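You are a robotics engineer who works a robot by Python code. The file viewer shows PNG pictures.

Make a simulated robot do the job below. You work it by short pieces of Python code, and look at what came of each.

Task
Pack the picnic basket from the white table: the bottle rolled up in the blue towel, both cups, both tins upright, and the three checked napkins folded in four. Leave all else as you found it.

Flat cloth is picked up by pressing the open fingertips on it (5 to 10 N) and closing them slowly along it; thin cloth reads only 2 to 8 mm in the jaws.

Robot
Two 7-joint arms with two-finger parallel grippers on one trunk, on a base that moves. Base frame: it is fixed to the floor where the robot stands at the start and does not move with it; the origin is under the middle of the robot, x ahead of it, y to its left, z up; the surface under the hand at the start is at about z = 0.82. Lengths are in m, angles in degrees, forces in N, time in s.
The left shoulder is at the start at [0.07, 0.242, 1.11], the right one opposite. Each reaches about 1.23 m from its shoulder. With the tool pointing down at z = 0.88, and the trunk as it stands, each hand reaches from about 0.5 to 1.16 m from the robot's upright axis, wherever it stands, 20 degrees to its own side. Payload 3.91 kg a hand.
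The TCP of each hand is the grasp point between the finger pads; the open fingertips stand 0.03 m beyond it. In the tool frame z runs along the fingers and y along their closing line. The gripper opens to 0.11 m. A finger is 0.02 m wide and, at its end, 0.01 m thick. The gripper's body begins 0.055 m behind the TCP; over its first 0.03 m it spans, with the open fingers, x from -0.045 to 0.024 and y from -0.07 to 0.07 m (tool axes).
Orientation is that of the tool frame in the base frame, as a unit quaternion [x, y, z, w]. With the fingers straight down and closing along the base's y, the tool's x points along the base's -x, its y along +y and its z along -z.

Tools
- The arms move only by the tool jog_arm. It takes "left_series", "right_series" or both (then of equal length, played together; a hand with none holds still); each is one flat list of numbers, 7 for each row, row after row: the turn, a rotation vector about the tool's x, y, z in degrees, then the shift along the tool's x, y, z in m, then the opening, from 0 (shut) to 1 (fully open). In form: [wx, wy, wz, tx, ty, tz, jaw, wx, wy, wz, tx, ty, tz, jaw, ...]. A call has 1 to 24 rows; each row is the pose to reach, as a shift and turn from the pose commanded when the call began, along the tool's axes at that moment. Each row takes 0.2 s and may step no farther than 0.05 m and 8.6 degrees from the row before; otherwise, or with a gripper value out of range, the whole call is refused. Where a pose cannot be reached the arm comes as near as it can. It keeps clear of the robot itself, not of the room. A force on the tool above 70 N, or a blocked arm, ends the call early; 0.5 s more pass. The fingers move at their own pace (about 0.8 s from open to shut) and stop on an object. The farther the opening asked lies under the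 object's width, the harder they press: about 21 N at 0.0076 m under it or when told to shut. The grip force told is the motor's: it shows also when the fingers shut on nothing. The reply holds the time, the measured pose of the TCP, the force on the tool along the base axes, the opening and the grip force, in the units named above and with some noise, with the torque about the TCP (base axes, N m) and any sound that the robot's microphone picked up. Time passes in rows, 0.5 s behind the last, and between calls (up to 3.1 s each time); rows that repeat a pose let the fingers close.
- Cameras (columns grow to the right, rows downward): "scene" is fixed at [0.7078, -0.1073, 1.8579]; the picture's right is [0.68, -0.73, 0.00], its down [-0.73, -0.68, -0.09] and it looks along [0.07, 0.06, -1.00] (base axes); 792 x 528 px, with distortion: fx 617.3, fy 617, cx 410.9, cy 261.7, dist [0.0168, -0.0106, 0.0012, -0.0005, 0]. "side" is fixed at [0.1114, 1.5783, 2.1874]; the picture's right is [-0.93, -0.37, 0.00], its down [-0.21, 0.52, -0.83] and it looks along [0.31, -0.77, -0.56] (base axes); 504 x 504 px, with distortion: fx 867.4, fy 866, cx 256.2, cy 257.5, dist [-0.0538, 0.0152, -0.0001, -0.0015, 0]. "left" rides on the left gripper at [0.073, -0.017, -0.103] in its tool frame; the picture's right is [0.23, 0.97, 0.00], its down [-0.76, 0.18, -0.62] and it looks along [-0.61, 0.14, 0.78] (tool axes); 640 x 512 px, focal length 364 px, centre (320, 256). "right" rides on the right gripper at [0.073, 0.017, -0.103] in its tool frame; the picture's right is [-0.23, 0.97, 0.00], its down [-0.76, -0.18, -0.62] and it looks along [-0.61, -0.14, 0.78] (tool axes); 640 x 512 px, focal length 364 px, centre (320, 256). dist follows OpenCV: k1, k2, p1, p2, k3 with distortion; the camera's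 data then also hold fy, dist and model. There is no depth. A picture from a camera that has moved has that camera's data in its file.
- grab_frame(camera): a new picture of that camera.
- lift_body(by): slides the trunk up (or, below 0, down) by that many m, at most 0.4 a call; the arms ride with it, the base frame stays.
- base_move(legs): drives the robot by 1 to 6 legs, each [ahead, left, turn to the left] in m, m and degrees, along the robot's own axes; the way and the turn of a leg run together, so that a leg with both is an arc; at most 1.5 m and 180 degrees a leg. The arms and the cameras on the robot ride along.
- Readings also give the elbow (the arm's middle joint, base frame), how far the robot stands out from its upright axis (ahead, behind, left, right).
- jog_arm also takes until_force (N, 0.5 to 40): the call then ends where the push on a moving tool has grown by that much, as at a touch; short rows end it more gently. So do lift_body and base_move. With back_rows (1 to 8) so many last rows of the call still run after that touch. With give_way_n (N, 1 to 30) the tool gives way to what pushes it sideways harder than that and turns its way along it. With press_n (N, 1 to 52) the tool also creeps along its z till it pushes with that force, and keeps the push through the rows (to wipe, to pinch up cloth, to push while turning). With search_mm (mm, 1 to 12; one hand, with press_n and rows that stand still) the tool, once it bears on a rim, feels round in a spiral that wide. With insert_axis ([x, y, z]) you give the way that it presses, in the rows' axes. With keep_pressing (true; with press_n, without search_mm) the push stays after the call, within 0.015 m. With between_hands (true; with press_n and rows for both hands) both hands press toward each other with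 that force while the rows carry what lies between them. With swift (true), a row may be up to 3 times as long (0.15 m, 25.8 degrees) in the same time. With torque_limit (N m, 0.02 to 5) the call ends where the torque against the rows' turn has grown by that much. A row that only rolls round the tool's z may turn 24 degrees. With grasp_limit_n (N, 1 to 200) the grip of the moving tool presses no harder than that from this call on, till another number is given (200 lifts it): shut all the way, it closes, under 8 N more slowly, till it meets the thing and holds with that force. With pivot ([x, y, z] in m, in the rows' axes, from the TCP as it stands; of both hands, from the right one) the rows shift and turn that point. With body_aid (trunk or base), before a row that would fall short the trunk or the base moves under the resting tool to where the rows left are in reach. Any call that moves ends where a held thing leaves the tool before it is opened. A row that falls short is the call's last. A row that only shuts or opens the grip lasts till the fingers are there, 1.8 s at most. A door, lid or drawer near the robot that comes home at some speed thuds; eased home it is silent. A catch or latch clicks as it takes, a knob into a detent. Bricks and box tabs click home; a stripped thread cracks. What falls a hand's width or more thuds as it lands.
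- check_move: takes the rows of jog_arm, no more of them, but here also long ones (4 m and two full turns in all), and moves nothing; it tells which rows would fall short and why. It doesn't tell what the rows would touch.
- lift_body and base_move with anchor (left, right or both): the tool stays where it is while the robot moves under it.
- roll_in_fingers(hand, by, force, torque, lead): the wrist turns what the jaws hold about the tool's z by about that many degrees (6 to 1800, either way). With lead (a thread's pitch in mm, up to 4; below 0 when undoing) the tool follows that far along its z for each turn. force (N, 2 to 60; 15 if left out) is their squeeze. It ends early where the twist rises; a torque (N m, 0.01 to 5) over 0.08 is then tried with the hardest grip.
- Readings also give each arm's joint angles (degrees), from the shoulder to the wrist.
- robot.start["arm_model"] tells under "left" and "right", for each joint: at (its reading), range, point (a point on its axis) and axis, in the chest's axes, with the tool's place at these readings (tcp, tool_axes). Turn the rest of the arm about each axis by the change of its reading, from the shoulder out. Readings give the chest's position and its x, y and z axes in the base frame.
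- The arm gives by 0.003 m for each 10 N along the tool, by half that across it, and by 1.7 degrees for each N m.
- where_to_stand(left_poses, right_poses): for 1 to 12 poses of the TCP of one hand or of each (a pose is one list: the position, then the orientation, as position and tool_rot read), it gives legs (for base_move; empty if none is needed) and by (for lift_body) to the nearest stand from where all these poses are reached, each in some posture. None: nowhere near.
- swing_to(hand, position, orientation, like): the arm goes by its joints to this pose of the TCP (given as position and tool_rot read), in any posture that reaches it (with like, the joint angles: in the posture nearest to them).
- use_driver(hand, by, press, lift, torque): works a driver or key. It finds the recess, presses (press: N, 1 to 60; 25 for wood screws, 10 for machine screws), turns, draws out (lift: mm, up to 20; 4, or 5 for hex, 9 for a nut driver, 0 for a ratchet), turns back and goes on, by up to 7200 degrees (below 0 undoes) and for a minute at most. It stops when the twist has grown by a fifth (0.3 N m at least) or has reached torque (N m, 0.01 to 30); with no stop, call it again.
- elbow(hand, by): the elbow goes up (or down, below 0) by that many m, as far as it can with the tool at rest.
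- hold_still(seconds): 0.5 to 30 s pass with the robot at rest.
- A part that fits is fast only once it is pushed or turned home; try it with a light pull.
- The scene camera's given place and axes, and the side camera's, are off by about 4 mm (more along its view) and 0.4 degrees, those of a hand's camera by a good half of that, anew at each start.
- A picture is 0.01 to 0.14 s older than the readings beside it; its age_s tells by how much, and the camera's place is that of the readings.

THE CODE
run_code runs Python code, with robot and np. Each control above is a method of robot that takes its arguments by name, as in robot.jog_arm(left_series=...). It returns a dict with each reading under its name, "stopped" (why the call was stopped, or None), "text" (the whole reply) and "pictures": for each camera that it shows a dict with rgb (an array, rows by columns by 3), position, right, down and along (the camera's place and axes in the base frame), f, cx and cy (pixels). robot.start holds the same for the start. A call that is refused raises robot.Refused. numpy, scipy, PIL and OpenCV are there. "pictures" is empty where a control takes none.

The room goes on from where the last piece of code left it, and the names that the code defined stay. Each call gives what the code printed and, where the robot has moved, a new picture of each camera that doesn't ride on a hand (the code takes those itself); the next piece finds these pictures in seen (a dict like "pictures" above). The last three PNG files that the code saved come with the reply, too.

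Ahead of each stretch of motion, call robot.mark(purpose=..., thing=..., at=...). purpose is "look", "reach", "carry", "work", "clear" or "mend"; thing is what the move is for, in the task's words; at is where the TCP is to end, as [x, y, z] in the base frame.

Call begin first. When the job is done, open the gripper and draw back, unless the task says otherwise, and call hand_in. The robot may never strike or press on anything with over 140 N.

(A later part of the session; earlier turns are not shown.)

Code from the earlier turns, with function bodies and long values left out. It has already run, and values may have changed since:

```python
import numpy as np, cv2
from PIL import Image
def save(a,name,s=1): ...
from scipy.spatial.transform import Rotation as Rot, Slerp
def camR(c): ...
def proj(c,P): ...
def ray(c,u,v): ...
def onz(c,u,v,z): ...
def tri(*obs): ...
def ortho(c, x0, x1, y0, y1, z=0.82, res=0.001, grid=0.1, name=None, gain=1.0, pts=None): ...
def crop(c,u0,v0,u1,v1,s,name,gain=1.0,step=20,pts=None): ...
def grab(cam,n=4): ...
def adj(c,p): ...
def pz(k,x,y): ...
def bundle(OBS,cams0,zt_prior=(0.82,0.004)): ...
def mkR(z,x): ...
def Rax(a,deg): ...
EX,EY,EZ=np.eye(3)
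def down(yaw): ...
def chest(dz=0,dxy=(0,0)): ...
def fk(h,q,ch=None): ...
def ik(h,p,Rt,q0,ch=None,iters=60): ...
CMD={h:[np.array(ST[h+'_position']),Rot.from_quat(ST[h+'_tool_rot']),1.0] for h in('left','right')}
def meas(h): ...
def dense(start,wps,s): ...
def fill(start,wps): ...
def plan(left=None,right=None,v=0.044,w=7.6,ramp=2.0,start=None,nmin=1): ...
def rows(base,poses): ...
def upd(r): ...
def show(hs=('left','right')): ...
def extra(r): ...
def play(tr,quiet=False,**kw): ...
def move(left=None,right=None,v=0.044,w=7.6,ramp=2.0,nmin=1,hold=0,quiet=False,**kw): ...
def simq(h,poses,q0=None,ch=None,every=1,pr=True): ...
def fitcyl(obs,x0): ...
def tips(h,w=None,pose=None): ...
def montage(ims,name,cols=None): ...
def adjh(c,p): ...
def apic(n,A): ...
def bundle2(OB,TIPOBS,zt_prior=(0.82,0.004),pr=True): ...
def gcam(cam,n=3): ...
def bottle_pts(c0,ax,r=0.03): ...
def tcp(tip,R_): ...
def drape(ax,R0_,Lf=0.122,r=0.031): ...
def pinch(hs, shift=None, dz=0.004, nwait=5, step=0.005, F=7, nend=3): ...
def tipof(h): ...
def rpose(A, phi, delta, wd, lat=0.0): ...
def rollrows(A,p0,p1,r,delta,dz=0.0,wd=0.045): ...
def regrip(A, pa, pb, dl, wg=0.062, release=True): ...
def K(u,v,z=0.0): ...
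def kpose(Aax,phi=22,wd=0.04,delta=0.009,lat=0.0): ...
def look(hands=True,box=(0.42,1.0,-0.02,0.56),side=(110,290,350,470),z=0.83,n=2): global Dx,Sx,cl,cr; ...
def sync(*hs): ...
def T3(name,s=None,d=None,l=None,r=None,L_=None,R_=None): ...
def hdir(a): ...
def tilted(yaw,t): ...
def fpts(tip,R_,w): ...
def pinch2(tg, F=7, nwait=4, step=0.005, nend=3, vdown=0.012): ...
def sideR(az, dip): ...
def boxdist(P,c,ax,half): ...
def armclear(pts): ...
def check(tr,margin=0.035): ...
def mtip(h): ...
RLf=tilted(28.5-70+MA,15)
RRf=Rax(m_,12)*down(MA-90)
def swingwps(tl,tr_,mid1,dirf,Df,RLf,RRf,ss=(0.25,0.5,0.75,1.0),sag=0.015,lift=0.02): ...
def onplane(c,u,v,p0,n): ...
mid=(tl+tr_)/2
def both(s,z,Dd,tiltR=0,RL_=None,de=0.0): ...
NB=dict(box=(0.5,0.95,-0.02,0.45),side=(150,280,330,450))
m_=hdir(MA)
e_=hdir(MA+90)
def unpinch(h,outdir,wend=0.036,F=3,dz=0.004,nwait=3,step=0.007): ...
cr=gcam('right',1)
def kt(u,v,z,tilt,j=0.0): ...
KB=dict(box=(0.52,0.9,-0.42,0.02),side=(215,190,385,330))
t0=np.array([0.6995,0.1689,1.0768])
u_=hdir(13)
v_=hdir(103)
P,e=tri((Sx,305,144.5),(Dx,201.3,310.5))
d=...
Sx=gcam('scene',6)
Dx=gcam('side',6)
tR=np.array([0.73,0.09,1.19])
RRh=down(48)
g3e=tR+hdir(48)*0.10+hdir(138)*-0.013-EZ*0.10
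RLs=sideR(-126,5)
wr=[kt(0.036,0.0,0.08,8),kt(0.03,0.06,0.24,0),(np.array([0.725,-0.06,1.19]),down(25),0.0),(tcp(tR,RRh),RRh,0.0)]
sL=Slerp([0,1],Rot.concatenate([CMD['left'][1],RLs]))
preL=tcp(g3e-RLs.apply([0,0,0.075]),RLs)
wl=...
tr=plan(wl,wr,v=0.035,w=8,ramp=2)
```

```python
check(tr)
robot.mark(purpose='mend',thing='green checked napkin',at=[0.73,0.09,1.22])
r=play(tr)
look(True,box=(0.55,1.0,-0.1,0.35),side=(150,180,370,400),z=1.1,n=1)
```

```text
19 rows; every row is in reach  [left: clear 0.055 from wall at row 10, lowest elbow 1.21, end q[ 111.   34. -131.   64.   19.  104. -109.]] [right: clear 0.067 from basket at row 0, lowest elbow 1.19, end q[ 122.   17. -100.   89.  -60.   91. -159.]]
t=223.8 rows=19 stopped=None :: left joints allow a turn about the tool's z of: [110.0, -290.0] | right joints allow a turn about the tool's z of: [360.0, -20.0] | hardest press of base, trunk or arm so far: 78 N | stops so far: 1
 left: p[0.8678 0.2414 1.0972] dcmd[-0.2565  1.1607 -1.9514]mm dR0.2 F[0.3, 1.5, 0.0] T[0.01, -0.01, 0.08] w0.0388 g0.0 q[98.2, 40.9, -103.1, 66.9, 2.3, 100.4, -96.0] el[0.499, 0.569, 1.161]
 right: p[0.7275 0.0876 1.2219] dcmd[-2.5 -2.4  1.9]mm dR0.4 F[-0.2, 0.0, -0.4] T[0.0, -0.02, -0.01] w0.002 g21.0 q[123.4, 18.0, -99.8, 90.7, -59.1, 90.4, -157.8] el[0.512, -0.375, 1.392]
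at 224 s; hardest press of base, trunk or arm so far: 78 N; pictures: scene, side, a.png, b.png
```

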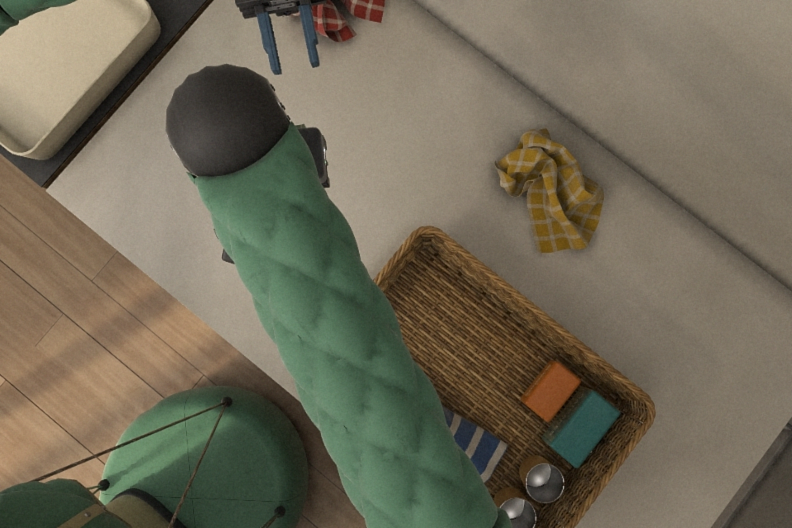

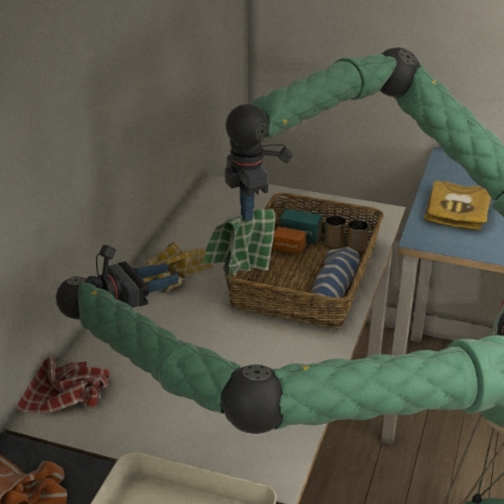

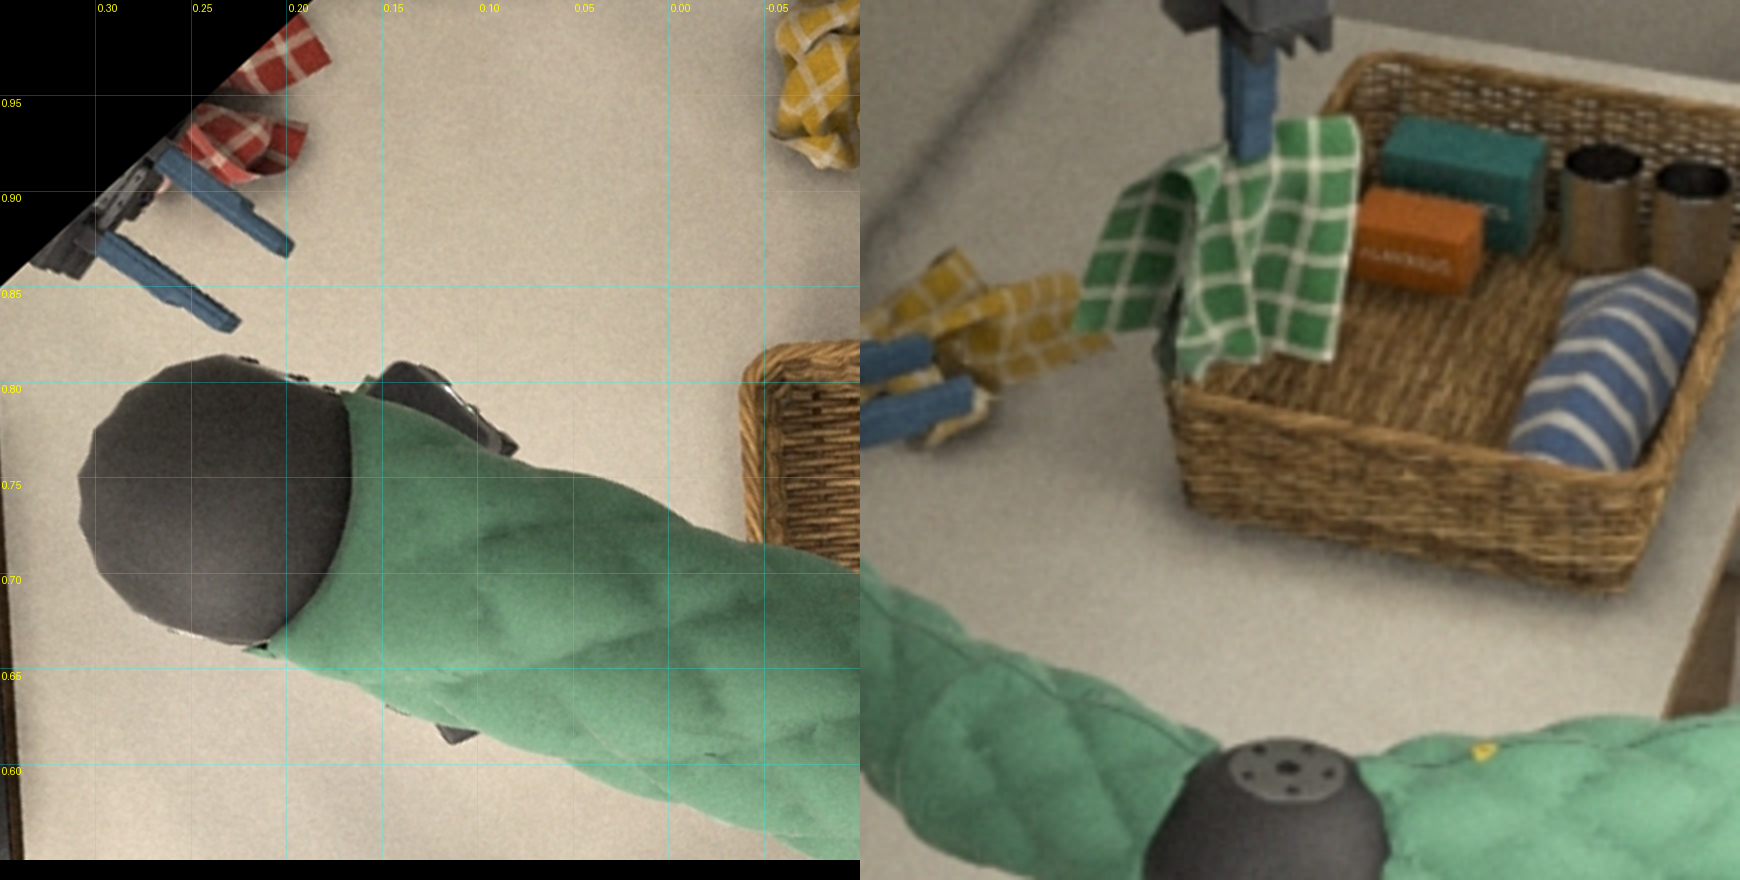

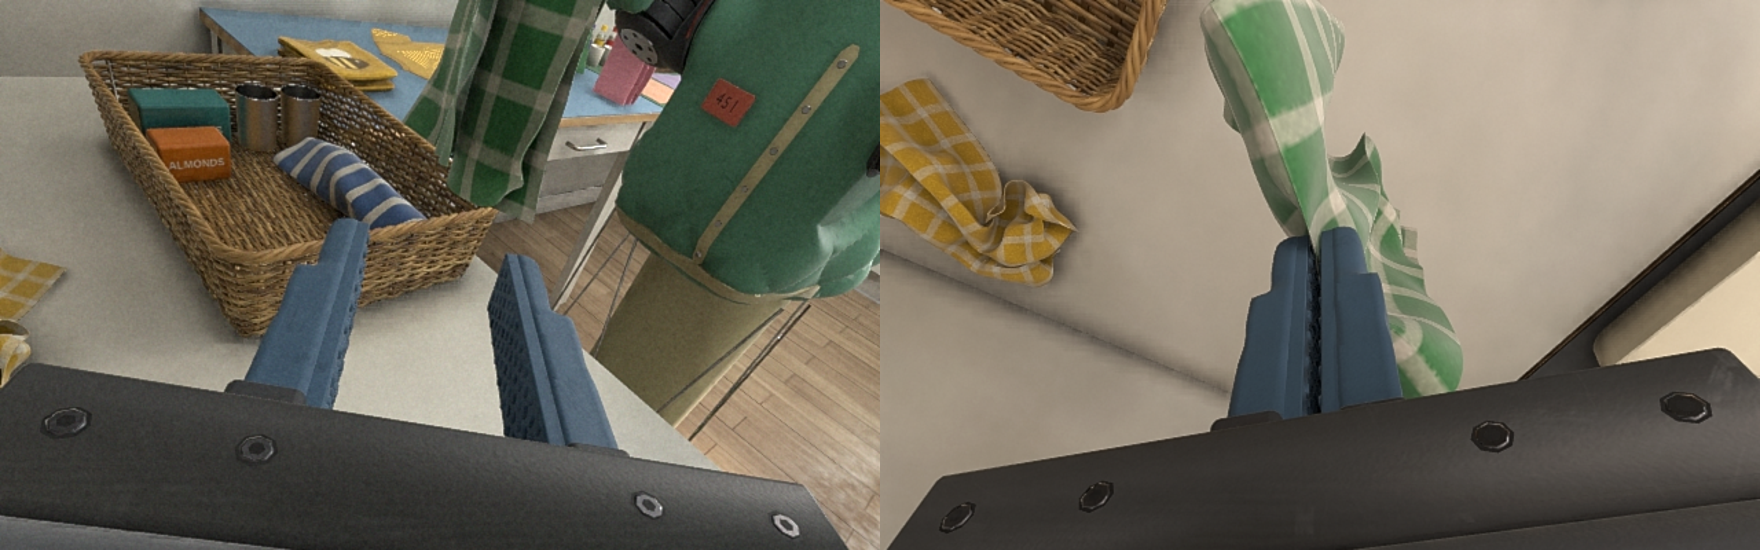

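```python
cl=gcam('left',1); Dx=gcam('side',1); Sx=gcam('scene',1)
crop(cl,250,0,470,200,5,None,1.6,step=20).save('a.png')
crop(Dx,190,195,290,285,10,None,1.4,step=10).save('b.png')
print(proj(cl,g3e), proj(Dx,g3e))
```

```text
[315.1285 125.9818] [202.4198 263.5726]
at 224 s; hardest press of base, trunk or arm so far: 78 N; pictures: a.png, b.png
```

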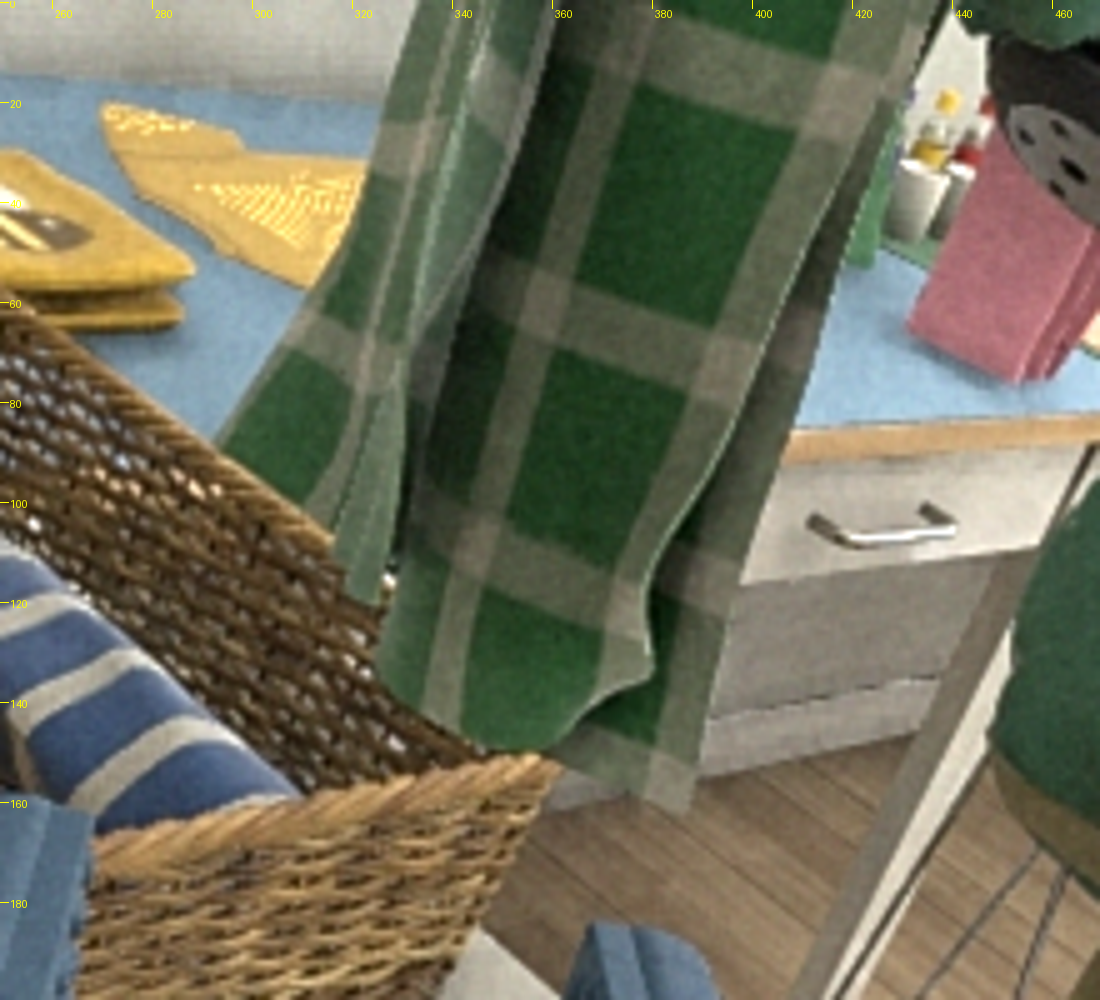

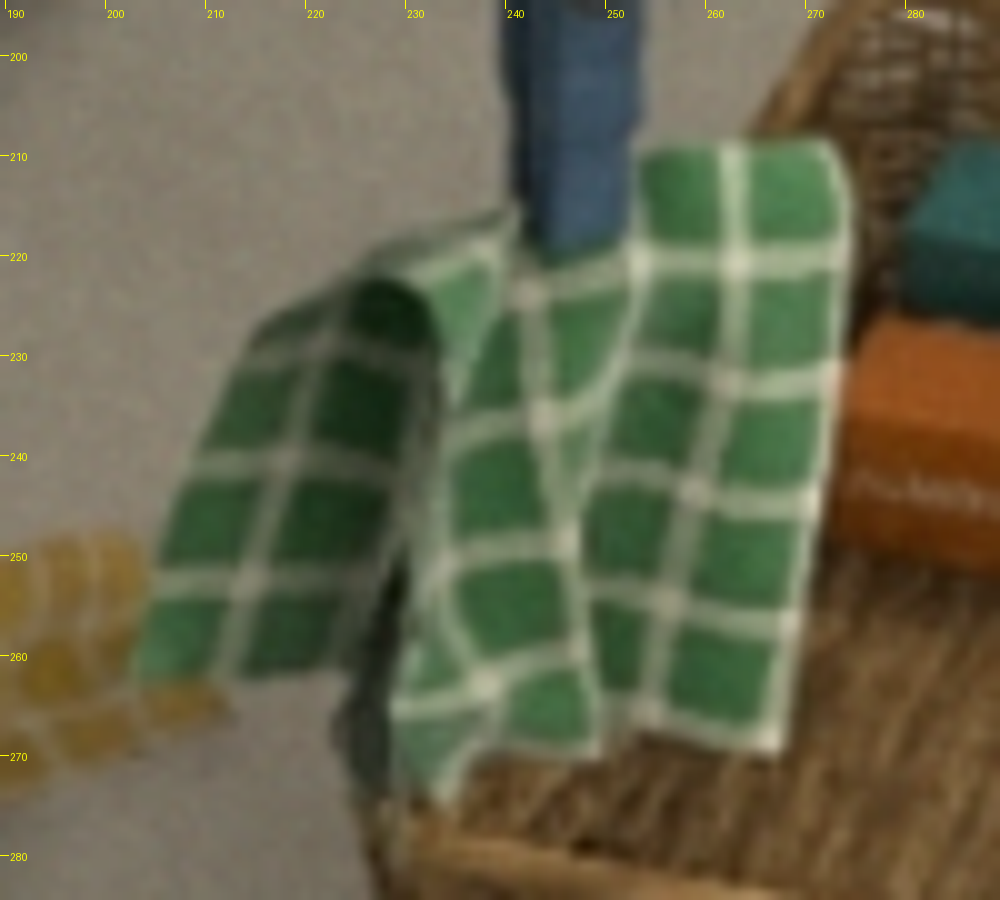

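```python
G3=T3('G3',d=(202.5,262.5),l=(325,120))
T3('G3b',d=(202.5,262.5),l=(317,112))
T3('edge1',d=(204.8,252.5),l=(329.5,76))
T3('edge1b',d=(204.8,252.5),l=(331,68))
T3('edge2',d=(208.5,241),l=(350,25))
T3('bottom stripe1',d=(212,262),l=(313,102))
T3('bottom stripe2',d=(223,261.5),l=(293,88))
T3('stripe x',d=(214.5,252.5),l=(322,72))
T3('G1?',d=(234,275),l=(380,135))
T3('G4?',d=(229,277),l=(387,162))
print(mtip('left'),mtip('right'))
for nm,p in [('tipL',mtip('left'))]: print(proj(cl,p))
```

```text
G3 [0.8042 0.1597 1.0959] [[0.0, 0.1], [-0.2, -0.6]]
G3b [0.806  0.1554 1.0957] [[0.1, -1.0], [0.9, 4.2]]
edge1 [0.8017 0.1513 1.1171] [[0.0, 0.4], [-0.5, -1.9]]
edge1b [0.8014 0.1519 1.1197] [[0.0, -0.4], [0.3, 1.6]]
edge2 [0.7938 0.1462 1.1431] [[0.2, 1.6], [-2.0, -8.0]]
bottom stripe1 [0.7925 0.1347 1.0895] [[0.1, -1.9], [1.7, 7.0]]
bottom stripe2 [0.7815 0.1001 1.0779] [[-0.1, -4.1], [4.1, 13.9]]
stripe x [0.7884 0.1293 1.1088] [[0.0, -0.4], [0.3, 1.5]]
G1? [0.7352 0.1447 1.0715] [[0.1, -0.3], [0.1, 1.0]]
G4? [0.742  0.1609 1.0673] [[-0.6, 2.5], [-1.1, -8.3]]
[0.8503 0.2172 1.0946] [0.7276 0.0877 1.1919]
[314.1133 194.0633]
at 224 s; hardest press of base, trunk or arm so far: 78 N; pictures: none, as the robot has not moved
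```

```python
print(RLf.as_matrix().round(2),RRf.as_matrix().round(2),mid,m_,e_)
Rg=sideR(-121,0)
tipg=np.array([0.8030,0.1555,1.1085])+hdir(-118)*0.024
print(tipg)
sync('left') if False else None
wl=[(tcp(tipg-hdir(-121)*0.045,Rg),Rg,0.34),(tcp(tipg,Rg),Rg,0.30)]
tr=plan(left=wl,v=0.03)
tr['left']+=[[tr['left'][-1][0],Rg,j] for j in (0.1,0.0,0.0)]
check(tr)
robot.mark(purpose='mend',thing='green checked napkin',at=list(map(float,tcp(tipg,Rg))))
r=play(tr)
cl=gcam('left',1); Dx=gcam('side',1)
montage([crop(cl,150,0,520,330,3,None,1.6,step=0),crop(Dx,170,195,290,295,9,None,1.4,step=0)],'a.png')
```

```text
[[-0.86  0.45  0.23]
 [ 0.43  0.89 -0.12]
 [-0.26  0.   -0.97]] [[-0.25  0.97 -0.05]
 [ 0.94  0.26  0.2 ]
 [ 0.21 -0.   -0.98]] [0.7748 0.2139 0.    ] [0.9426 0.3338 0.    ] [-0.3338  0.9426  0.    ]
[0.7917 0.1343 1.1085]
9 rows; every row is in reach  [left: clear 0.100 from wall at row 0, lowest elbow 1.15, end q[  98.   44. -102.   82.    7.   84.  -96.]]
t=226.3 rows=9 stopped=None :: left joints allow a turn about the tool's z of: [130.0, -290.0] | hardest press of base, trunk or arm so far: 78 N | stops so far: 1
 left: p[0.8065 0.1615 1.1065] dcmd[-0.6838  1.4757 -2.    ]mm dR0.5 F[0.2, 1.3, -0.1] T[0.01, 0.0, 0.07] w0.0019 g21.4 q[97.9, 44.9, -101.1, 83.5, 5.9, 83.0, -95.0] el[0.476, 0.598, 1.157]
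at 226 s; hardest press of base, trunk or arm so far: 78 N; pictures: scene, side
```

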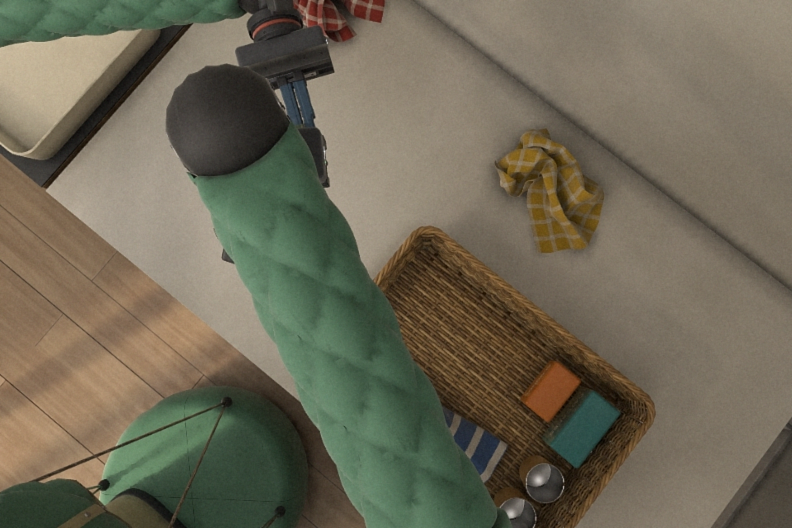

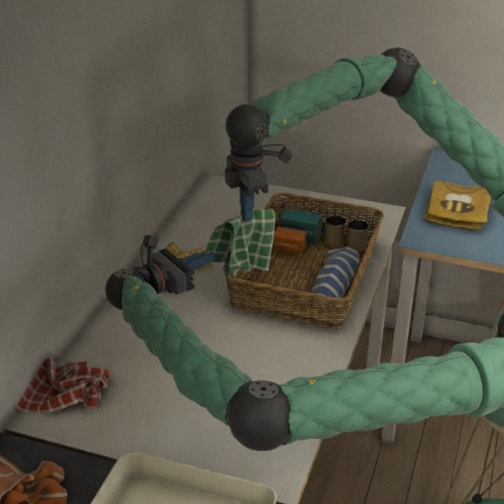

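View /tmp/a.png

```text
The path /tmp/a.png does not exist. Please provide a valid path.
```

```python
crop(cl,150,0,520,330,3,None,1.6,step=0).save('a.png'); crop(Dx,170,195,290,295,9,None,1.4,step=0).save('b.png')
```

```text
at 226 s; hardest press of base, trunk or arm so far: 78 N; pictures: a.png, b.png
```

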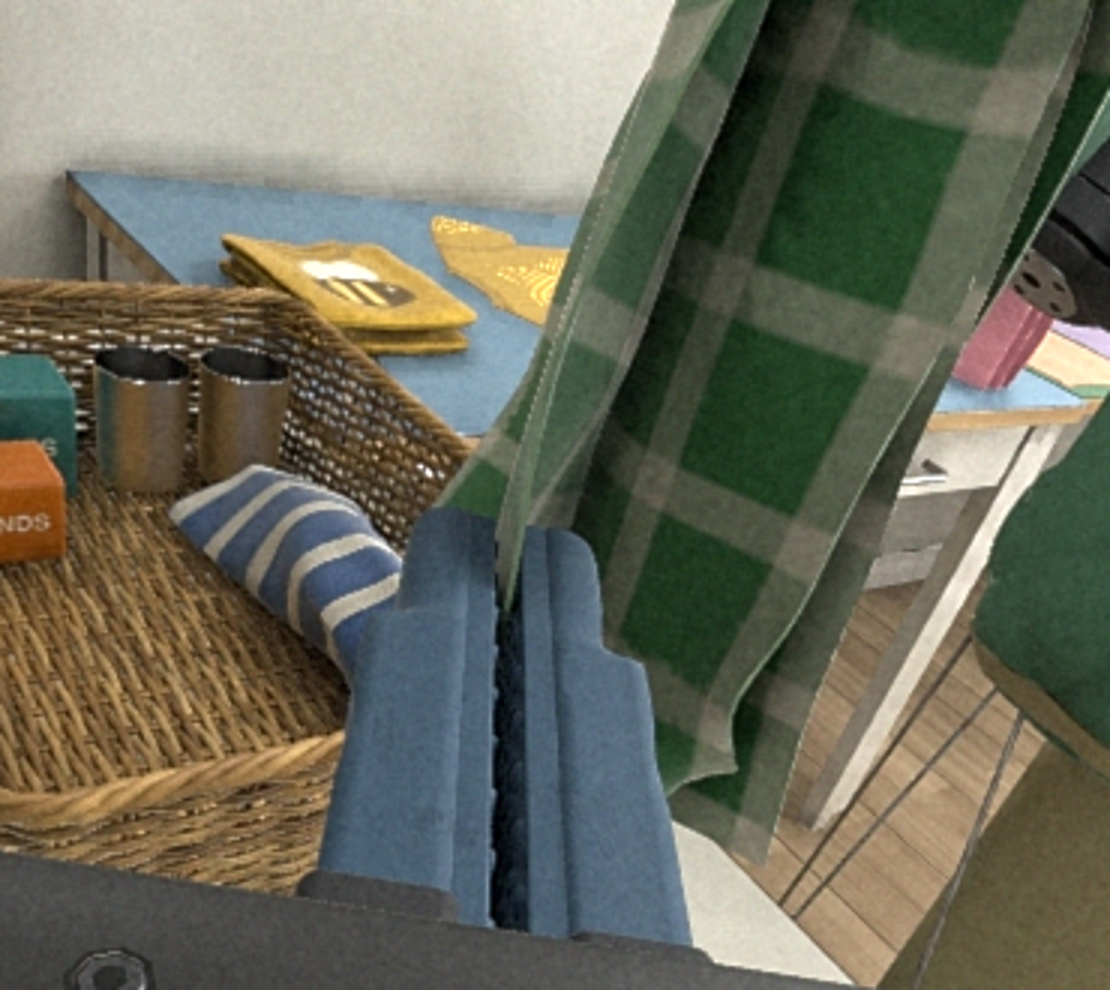

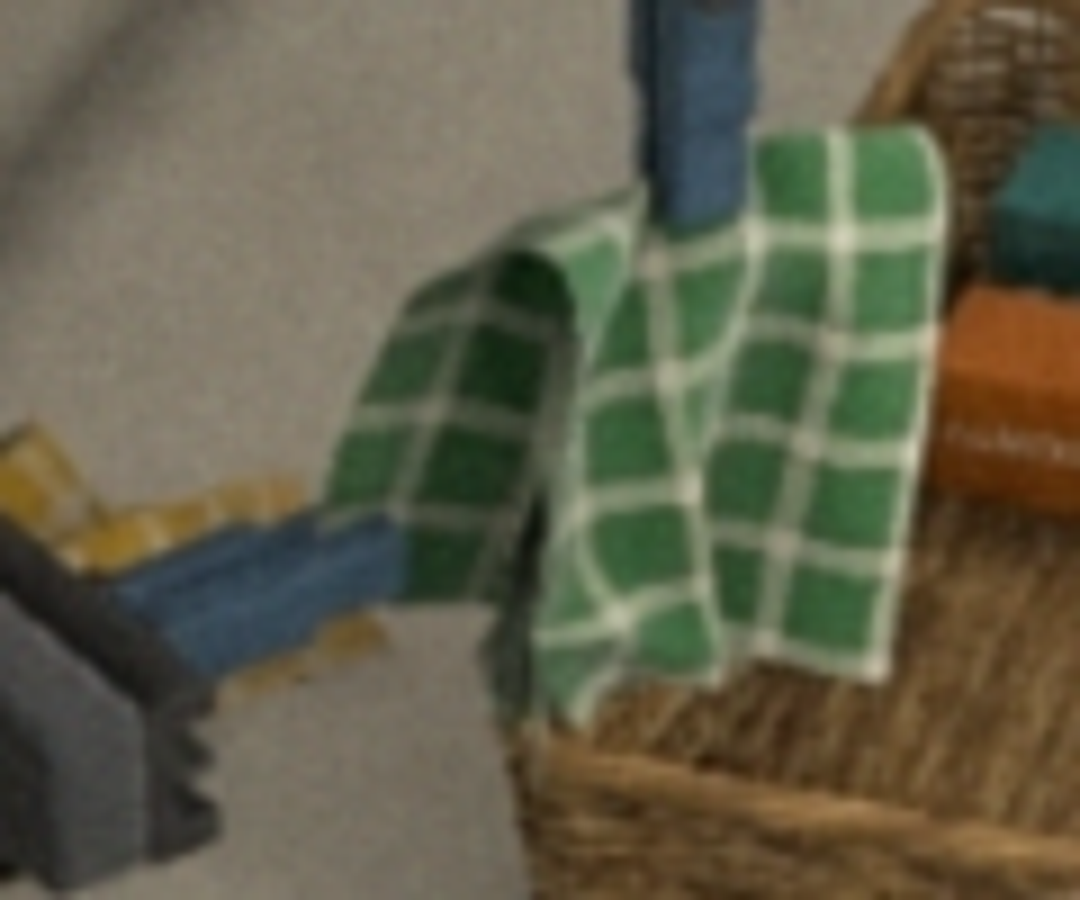

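```python
def W(tip,R_,j): return (tcp(np.array(tip,float),R_),R_,j)
RR0=CMD['right'][1]; RRe=sideR(59,8)
def rr(s):  # roll from yaw 48 to -121 while pitching up to level
    yaw=48+(-121-48)*s; t=82*s**1.3
    zdir=hdir(59)*np.sin(np.radians(t))-EZ*np.cos(np.radians(t))
    return Rax(np.cross(-EZ,hdir(59)),t)*down(yaw)
print((rr(1)*RRe.inv()).magnitude())
wl=[W((0.800,0.16,1.16),sideR(-121,12),0.0),W((0.82,0.225,1.26),sideR(-121,42),0.0),W((0.825,0.26,1.33),sideR(-121,66),0.0),W((0.822,0.268,1.355),sideR(-121,77),0.0),W((0.82,0.27,1.36),sideR(-121,80),0.0)]
wr=[W((0.728,0.10,1.225),rr(0.04),0.3),W((0.715,0.085,1.215),rr(0.27),0.34),W((0.71,0.08,1.18),rr(0.52),0.36),W((0.712,0.088,1.145),rr(0.77),0.36),W((0.717,0.099,1.12),rr(1),0.36)]
tr=plan(left=wl,right=wr)
check(tr)
simq('right',tr['right'],every=4); simq('left',tr['left'],every=4)
```

```text
5.558049685633556e-16
28 rows; every row is in reach  [left: clear 0.137 from tray at row 0, lowest elbow 1.16, end q[ 135.   34. -115.   68.  -47.  105.  -87.]] [right: clear 0.112 from basket at row 27, lowest elbow 1.11, end q[  90.   42.  -84.  124. -148.   26.   62.]]
0 [0.73  0.092 1.227] e0.0000 [ 123.   17. -100.   88.  -59.   91. -158.] el [ 0.52 -0.36  1.39] wr [0.73 0.09 1.42]
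4 [0.72  0.092 1.252] e0.0000 [ 126.   19. -101.   91.  -57.   85. -136.] el [ 0.5  -0.38  1.41] wr [0.71 0.07 1.44]
8 [0.709 0.076 1.241] e0.0000 [ 129.   24. -105.   99.  -58.   71. -107.] el [ 0.47 -0.43  1.42] wr [0.68 0.03 1.42]
12 [0.702 0.066 1.215] e0.0000 [ 131.   29. -109.  107.  -62.   54.  -78.] el [ 0.45 -0.47  1.42] wr [ 0.65 -0.02  1.38]
16 [0.7   0.065 1.187] e0.0000 [ 133.   32. -116.  114.  -71.   34.  -45.] el [ 0.43 -0.5   1.42] wr [ 0.63 -0.05  1.32]
20 [0.699 0.066 1.16 ] e0.0000 [ 137.   31. -127.  120. -103.   11.   12.] el [ 0.42 -0.49  1.44] wr [ 0.62 -0.07  1.26]
24 [0.7   0.07  1.135] e0.0000 [ 105.   42.  -97.  123. -137.   24.   49.] el [ 0.49 -0.57  1.21] wr [ 0.61 -0.09  1.19]
27 [0.702 0.074 1.124] e0.0000 [  90.   42.  -84.  124. -148.   26.   62.] el [ 0.5  -0.57  1.11] wr [ 0.6  -0.09  1.15]
0 [0.808 0.164 1.118] e0.0000 [  98.   44. -101.   81.    5.   84.  -94.] el [0.48 0.59 1.16] wr [0.91 0.33 1.12]
4 [0.825 0.217 1.227] e0.0000 [ 113.   42. -106.   74.  -11.   93.  -86.] el [0.47 0.58 1.26] wr [0.91 0.36 1.31]
8 [0.831 0.249 1.293] e0.0000 [ 122.   39. -109.   70.  -23.   99.  -85.] el [0.45 0.56 1.33] wr [0.9  0.36 1.43]
12 [0.831 0.268 1.345] e0.0000 [ 128.   37. -112.   67.  -34.  104.  -86.] el [0.44 0.54 1.38] wr [0.88 0.34 1.51]
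16 [0.83  0.272 1.372] e0.0000 [ 132.   35. -114.   67.  -41.  105.  -87.] el [0.43 0.53 1.4 ] wr [0.86 0.32 1.55]
20 [0.825 0.274 1.384] e0.0000 [ 134.   34. -115.   68.  -45.  105.  -87.] el [0.42 0.52 1.42] wr [0.85 0.31 1.57]
24 [0.823 0.274 1.389] e0.0000 [ 135.   34. -115.   68.  -46.  105.  -87.] el [0.42 0.52 1.42] wr [0.84 0.3  1.58]
27 [0.823 0.274 1.39 ] e0.0001 [ 135.   34. -115.   68.  -47.  105.  -87.] el [0.41 0.52 1.42] wr [0.84 0.3  1.58]
at 226 s; hardest press of base, trunk or arm so far: 78 N; pictures: scene, side
```

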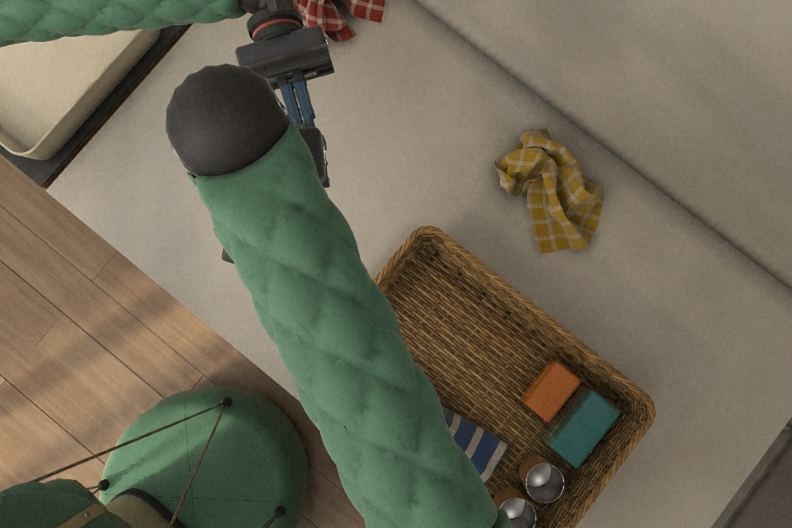

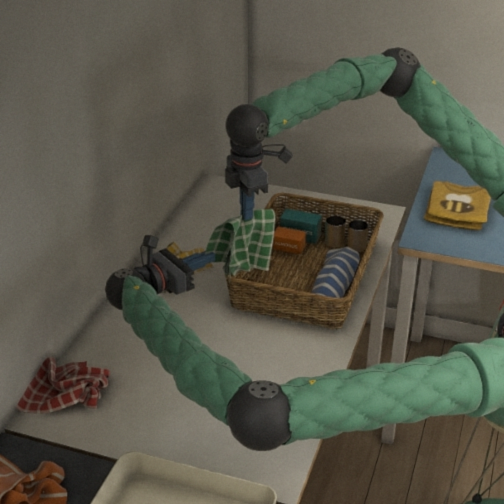

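```python
def mkpath(AZ,dip,Lt,dist=0.20):
    def rr(s):
        yaw=48+(AZ-180-48)*s; t=(90-dip)*s**1.3
        return Rax(np.cross(-EZ,hdir(AZ)),t)*down(yaw)
    Lt=np.array(Lt); Re=Lt-hdir(AZ)*dist-EZ*0.24; R1=np.array([0.728,0.10,1.225])
    A=AZ-180
    wl=[W((0.800,0.16,1.16),sideR(-121,12),0.0),W((0.82,0.225,1.26),sideR(-121+(A+121)*.3,42),0.0),W(Lt+(0.012,-0.015,-0.03),sideR(-121+(A+121)*.65,66),0.0),W(Lt+(0.003,-0.003,-0.005),sideR(-121+(A+121)*.9,77),0.0),W(Lt,sideR(A,80),0.0)]
    wr=[W(R1,rr(0.04),0.3)]+[W(R1+(Re-R1)*s**1.3-hdir(AZ)*0.02*np.sin(np.pi*s),rr(s),0.36) for s in (0.27,0.52,0.77,1)]
    return plan(left=wl,right=wr)
for AZ,dip in[(85,12),(95,12)]:
    tr=mkpath(AZ,dip,(0.79,0.29,1.36))
    check(tr); simq('right',tr['right'],every=4)
```

```text
25 rows; every row is in reach  [left: clear 0.137 from tray at row 0, lowest elbow 1.16, end q[ 141.   38. -121.   76.  -45.   99.  -62.]] [right: clear 0.158 from table at row 22, lowest elbow 1.17, end q[ 99.  40. -95. 105. -22.  23. -64.]]
0 [0.73  0.092 1.227] e0.0000 [ 123.   17. -100.   88.  -59.   91. -158.] el [ 0.52 -0.36  1.39] wr [0.73 0.09 1.42]
4 [0.73  0.09  1.248] e0.0000 [ 125.   19. -101.   89.  -55.   86. -140.] el [ 0.51 -0.38  1.4 ] wr [0.73 0.07 1.44]
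8 [0.737 0.071 1.228] e0.0000 [ 124.   25. -103.   94.  -53.   73. -115.] el [ 0.5  -0.43  1.39] wr [0.73 0.01 1.41]
12 [0.744 0.06  1.205] e0.0000 [ 122.   30. -105.   98.  -49.   58.  -93.] el [ 0.49 -0.48  1.36] wr [ 0.73 -0.04  1.36]
16 [0.752 0.056 1.179] e0.0000 [ 118.   35. -105.  102.  -43.   42.  -76.] el [ 0.49 -0.52  1.32] wr [ 0.74 -0.09  1.3 ]
20 [0.762 0.057 1.149] e0.0000 [ 110.   38. -102.  104.  -33.   30.  -66.] el [ 0.5  -0.55  1.25] wr [ 0.75 -0.11  1.23]
24 [0.77  0.062 1.126] e0.0000 [ 99.  40. -95. 105. -22.  23. -64.] el [ 0.51 -0.56  1.17] wr [ 0.75 -0.12  1.17]
24 rows; every row is in reach  [left: clear 0.137 from tray at row 0, lowest elbow 1.16, end q[ 143.   38. -124.   77.  -44.   96.  -53.]] [right: clear 0.149 from basket at row 23, lowest elbow 1.17, end q[ 98.  36. -94.  94. -13.  39. -75.]]
0 [0.729 0.092 1.227] e0.0000 [ 123.   17. -100.   88.  -59.   91. -159.] el [ 0.52 -0.36  1.39] wr [0.73 0.09 1.42]
4 [0.735 0.089 1.247] e0.0000 [ 124.   19. -101.   88.  -55.   87. -141.] el [ 0.51 -0.38  1.39] wr [0.74 0.07 1.44]
8 [0.751 0.069 1.226] e0.0000 [ 122.   24. -102.   91.  -50.   75. -119.] el [ 0.51 -0.43  1.37] wr [0.76 0.01 1.4 ]
12 [0.767 0.059 1.202] e0.0000 [ 119.   29. -103.   93.  -44.   62. -100.] el [ 0.51 -0.47  1.34] wr [ 0.78 -0.05  1.36]
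16 [0.784 0.056 1.174] e0.0000 [ 113.   33. -102.   94.  -34.   50.  -86.] el [ 0.51 -0.5   1.29] wr [ 0.8  -0.09  1.29]
20 [0.801 0.058 1.143] e0.0000 [104.  35. -98.  94. -20.  41. -78.] el [ 0.52 -0.52  1.21] wr [ 0.82 -0.12  1.21]
23 [0.81  0.062 1.126] e0.0001 [ 98.  36. -94.  94. -13.  39. -75.] el [ 0.53 -0.53  1.17] wr [ 0.83 -0.12  1.17]
at 226 s; hardest press of base, trunk or arm so far: 78 N; pictures: scene, side
```

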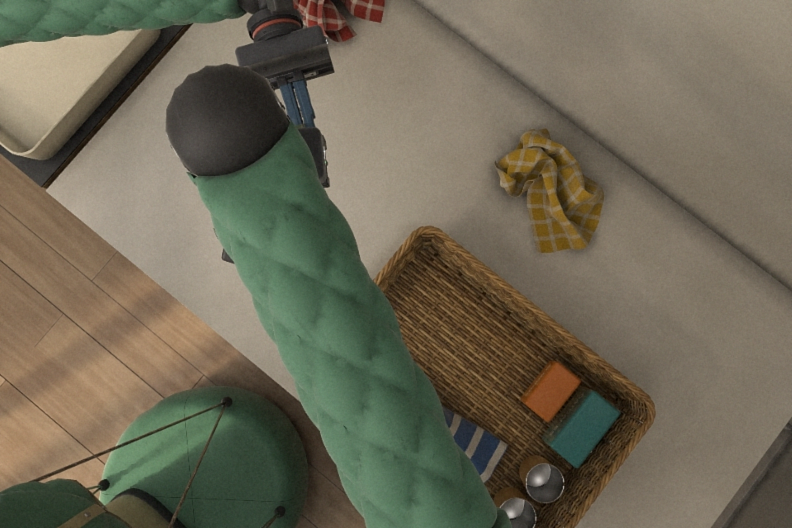

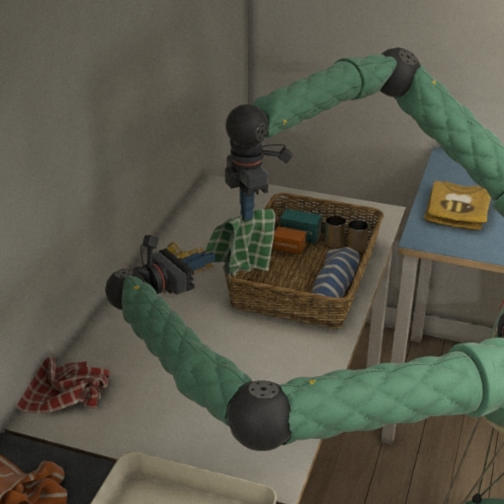

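```python
tr=mkpath(100,12,(0.77,0.29,1.36))
check(tr)
robot.mark(purpose='mend',thing='green checked napkin',at=list(map(float,tr['left'][-1][0])))
r=play(tr)
def look2(boxS=None,boxD=None,cam='right',boxH=(100,0,540,330),g=1.1):
    global Sx,Dx,cl,cr
    Sx=gcam('scene',1); Dx=gcam('side',1); cl=gcam('left',1); cr=gcam('right',1)
    if boxS: crop(Sx,*boxS,int(1000/max(boxS[2]-boxS[0],boxS[3]-boxS[1])),None,1.4,step=10 if boxS[2]-boxS[0]<170 else 20).save('a.png')
    if boxD: crop(Dx,*boxD,int(1000/max(boxD[2]-boxD[0],boxD[3]-boxD[1])),None,1.4,step=10 if boxD[2]-boxD[0]<170 else 20).save('b.png')
    if cam: crop(cr if cam=='right' else cl,*boxH,int(1400/(boxH[2]-boxH[0])),None,g,step=20).save('c.png')
look2((150,0,350,200),(130,130,300,330))
```

```text
24 rows; every row is in reach  [left: clear 0.137 from tray at row 0, lowest elbow 1.16, end q[ 145.   39. -125.   81.  -44.   95.  -46.]] [right: clear 0.150 from basket at row 23, lowest elbow 1.17, end q[ 98.  34. -95.  91. -10.  45. -79.]]
t=231.6 rows=24 stopped=None :: left joints allow a turn about the tool's z of: [130.0, -230.0] | right joints allow a turn about the tool's z of: [290.0, -130.0] | hardest press of base, trunk or arm so far: 78 N | stops so far: 1
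 left: p[0.7691 0.2944 1.3877] dcmd[ 0.0046 -0.7303 -1.8442]mm dR0.5 F[0.2, 0.3, -0.6] T[-0.03, 0.03, -0.02] w0.0019 g21.0 q[146.6, 39.9, -125.1, 82.5, -44.2, 94.5, -45.7] el[0.327, 0.566, 1.459]
 right: p[0.8077 0.0627 1.128 ] dcmd[-2.1252 -1.4398  1.7626]mm dR0.5 F[0.2, 1.3, 0.7] T[-0.05, -0.07, -0.05] w0.0382 g0.0 q[98.4, 35.0, -94.6, 92.8, -10.1, 43.8, -78.5] el[0.529, -0.523, 1.172]
at 233 s; hardest press of base, trunk or arm so far: 78 N; pictures: scene, side, a.png, b.png, c.png
```

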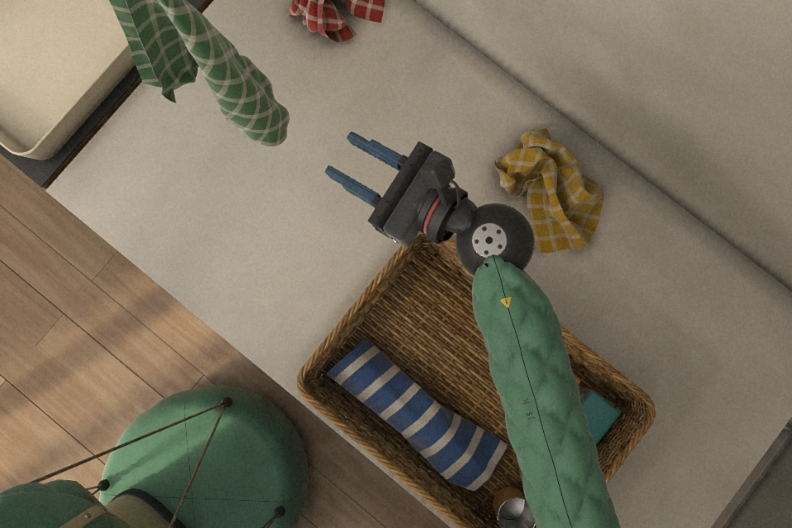

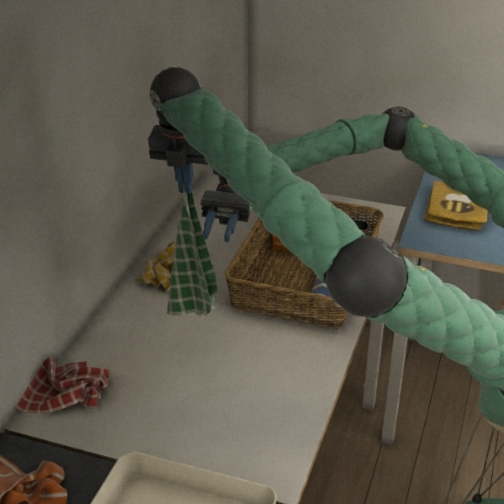

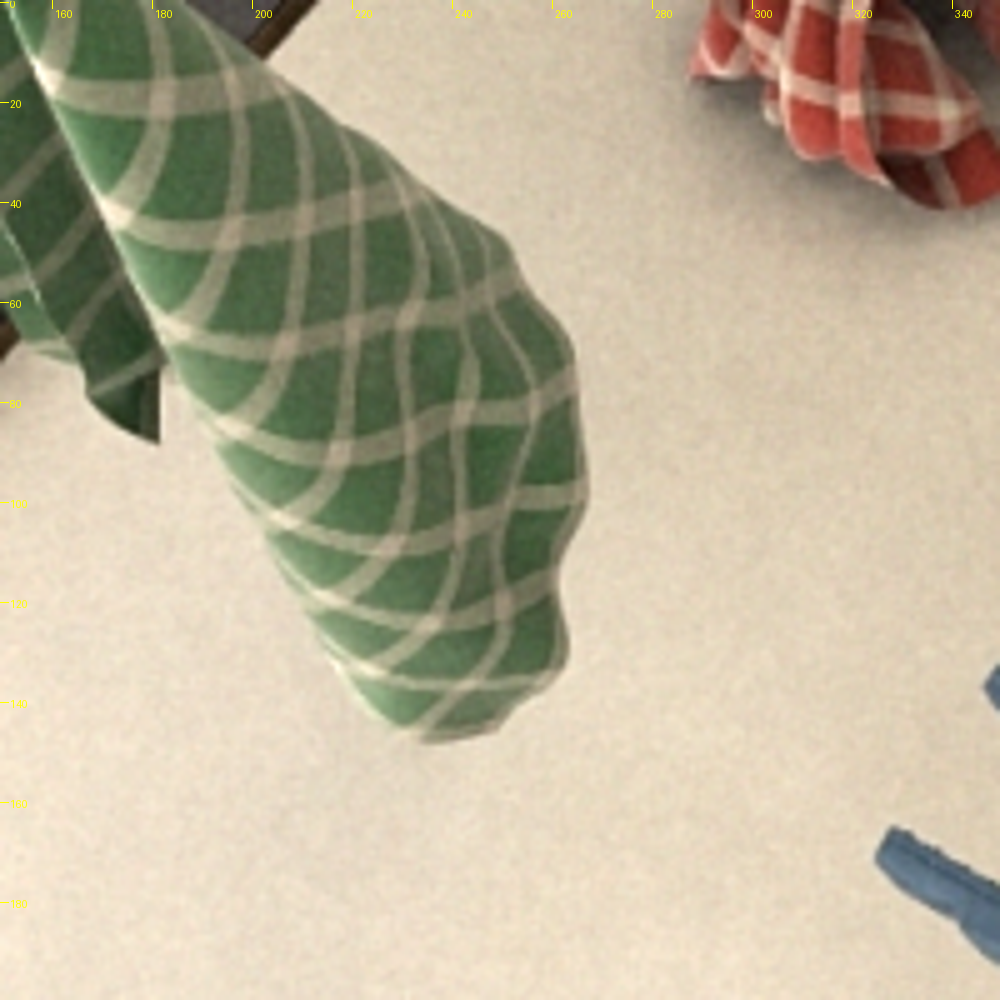

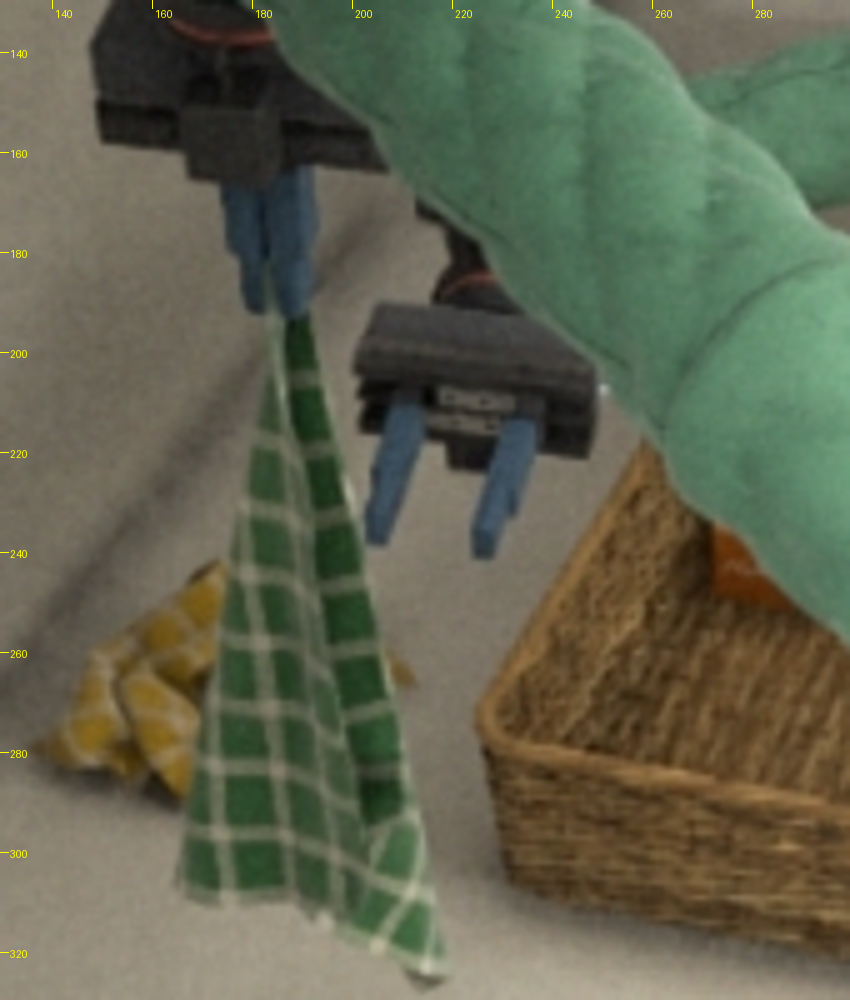

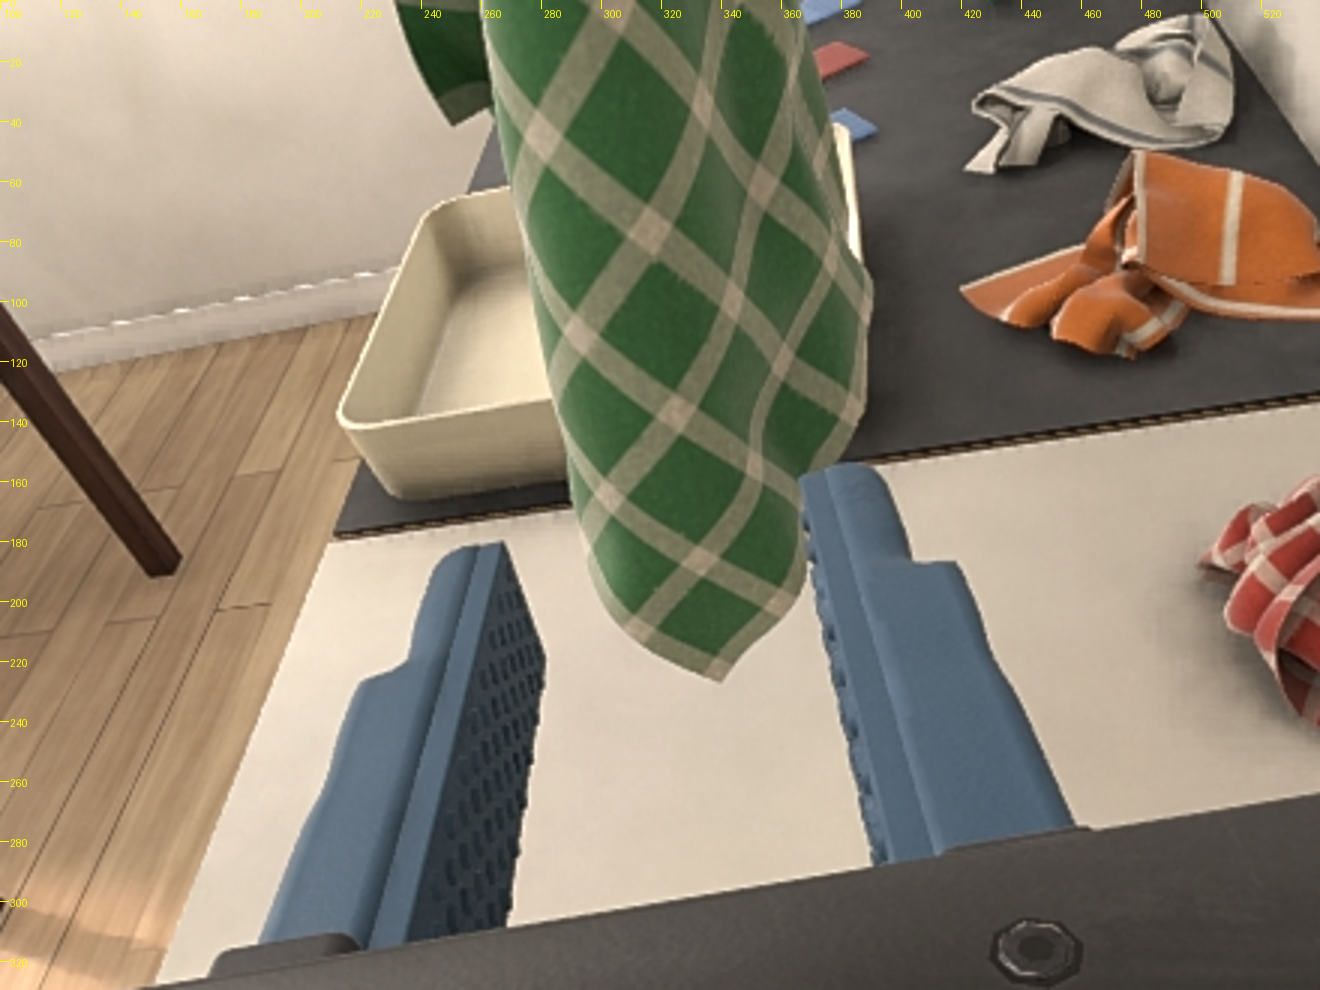

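```python
Sx=gcam('scene',1); Dx=gcam('side',1); cl=gcam('left',1); cr=gcam('right',1)
crop(cl,120,0,520,330,3,None,1.5,step=20).save('a.png')
montage([crop(Sx,90,0,310,160,4,None,1.5,step=20),crop(Dx,150,180,240,340,6,None,1.5,step=10)],'b.png')
crop(cr,160,0,440,250,4,None,1.2,step=20).save('c.png')
```

```text
at 237 s; hardest press of base, trunk or arm so far: 78 N; pictures: a.png, b.png, c.png
```

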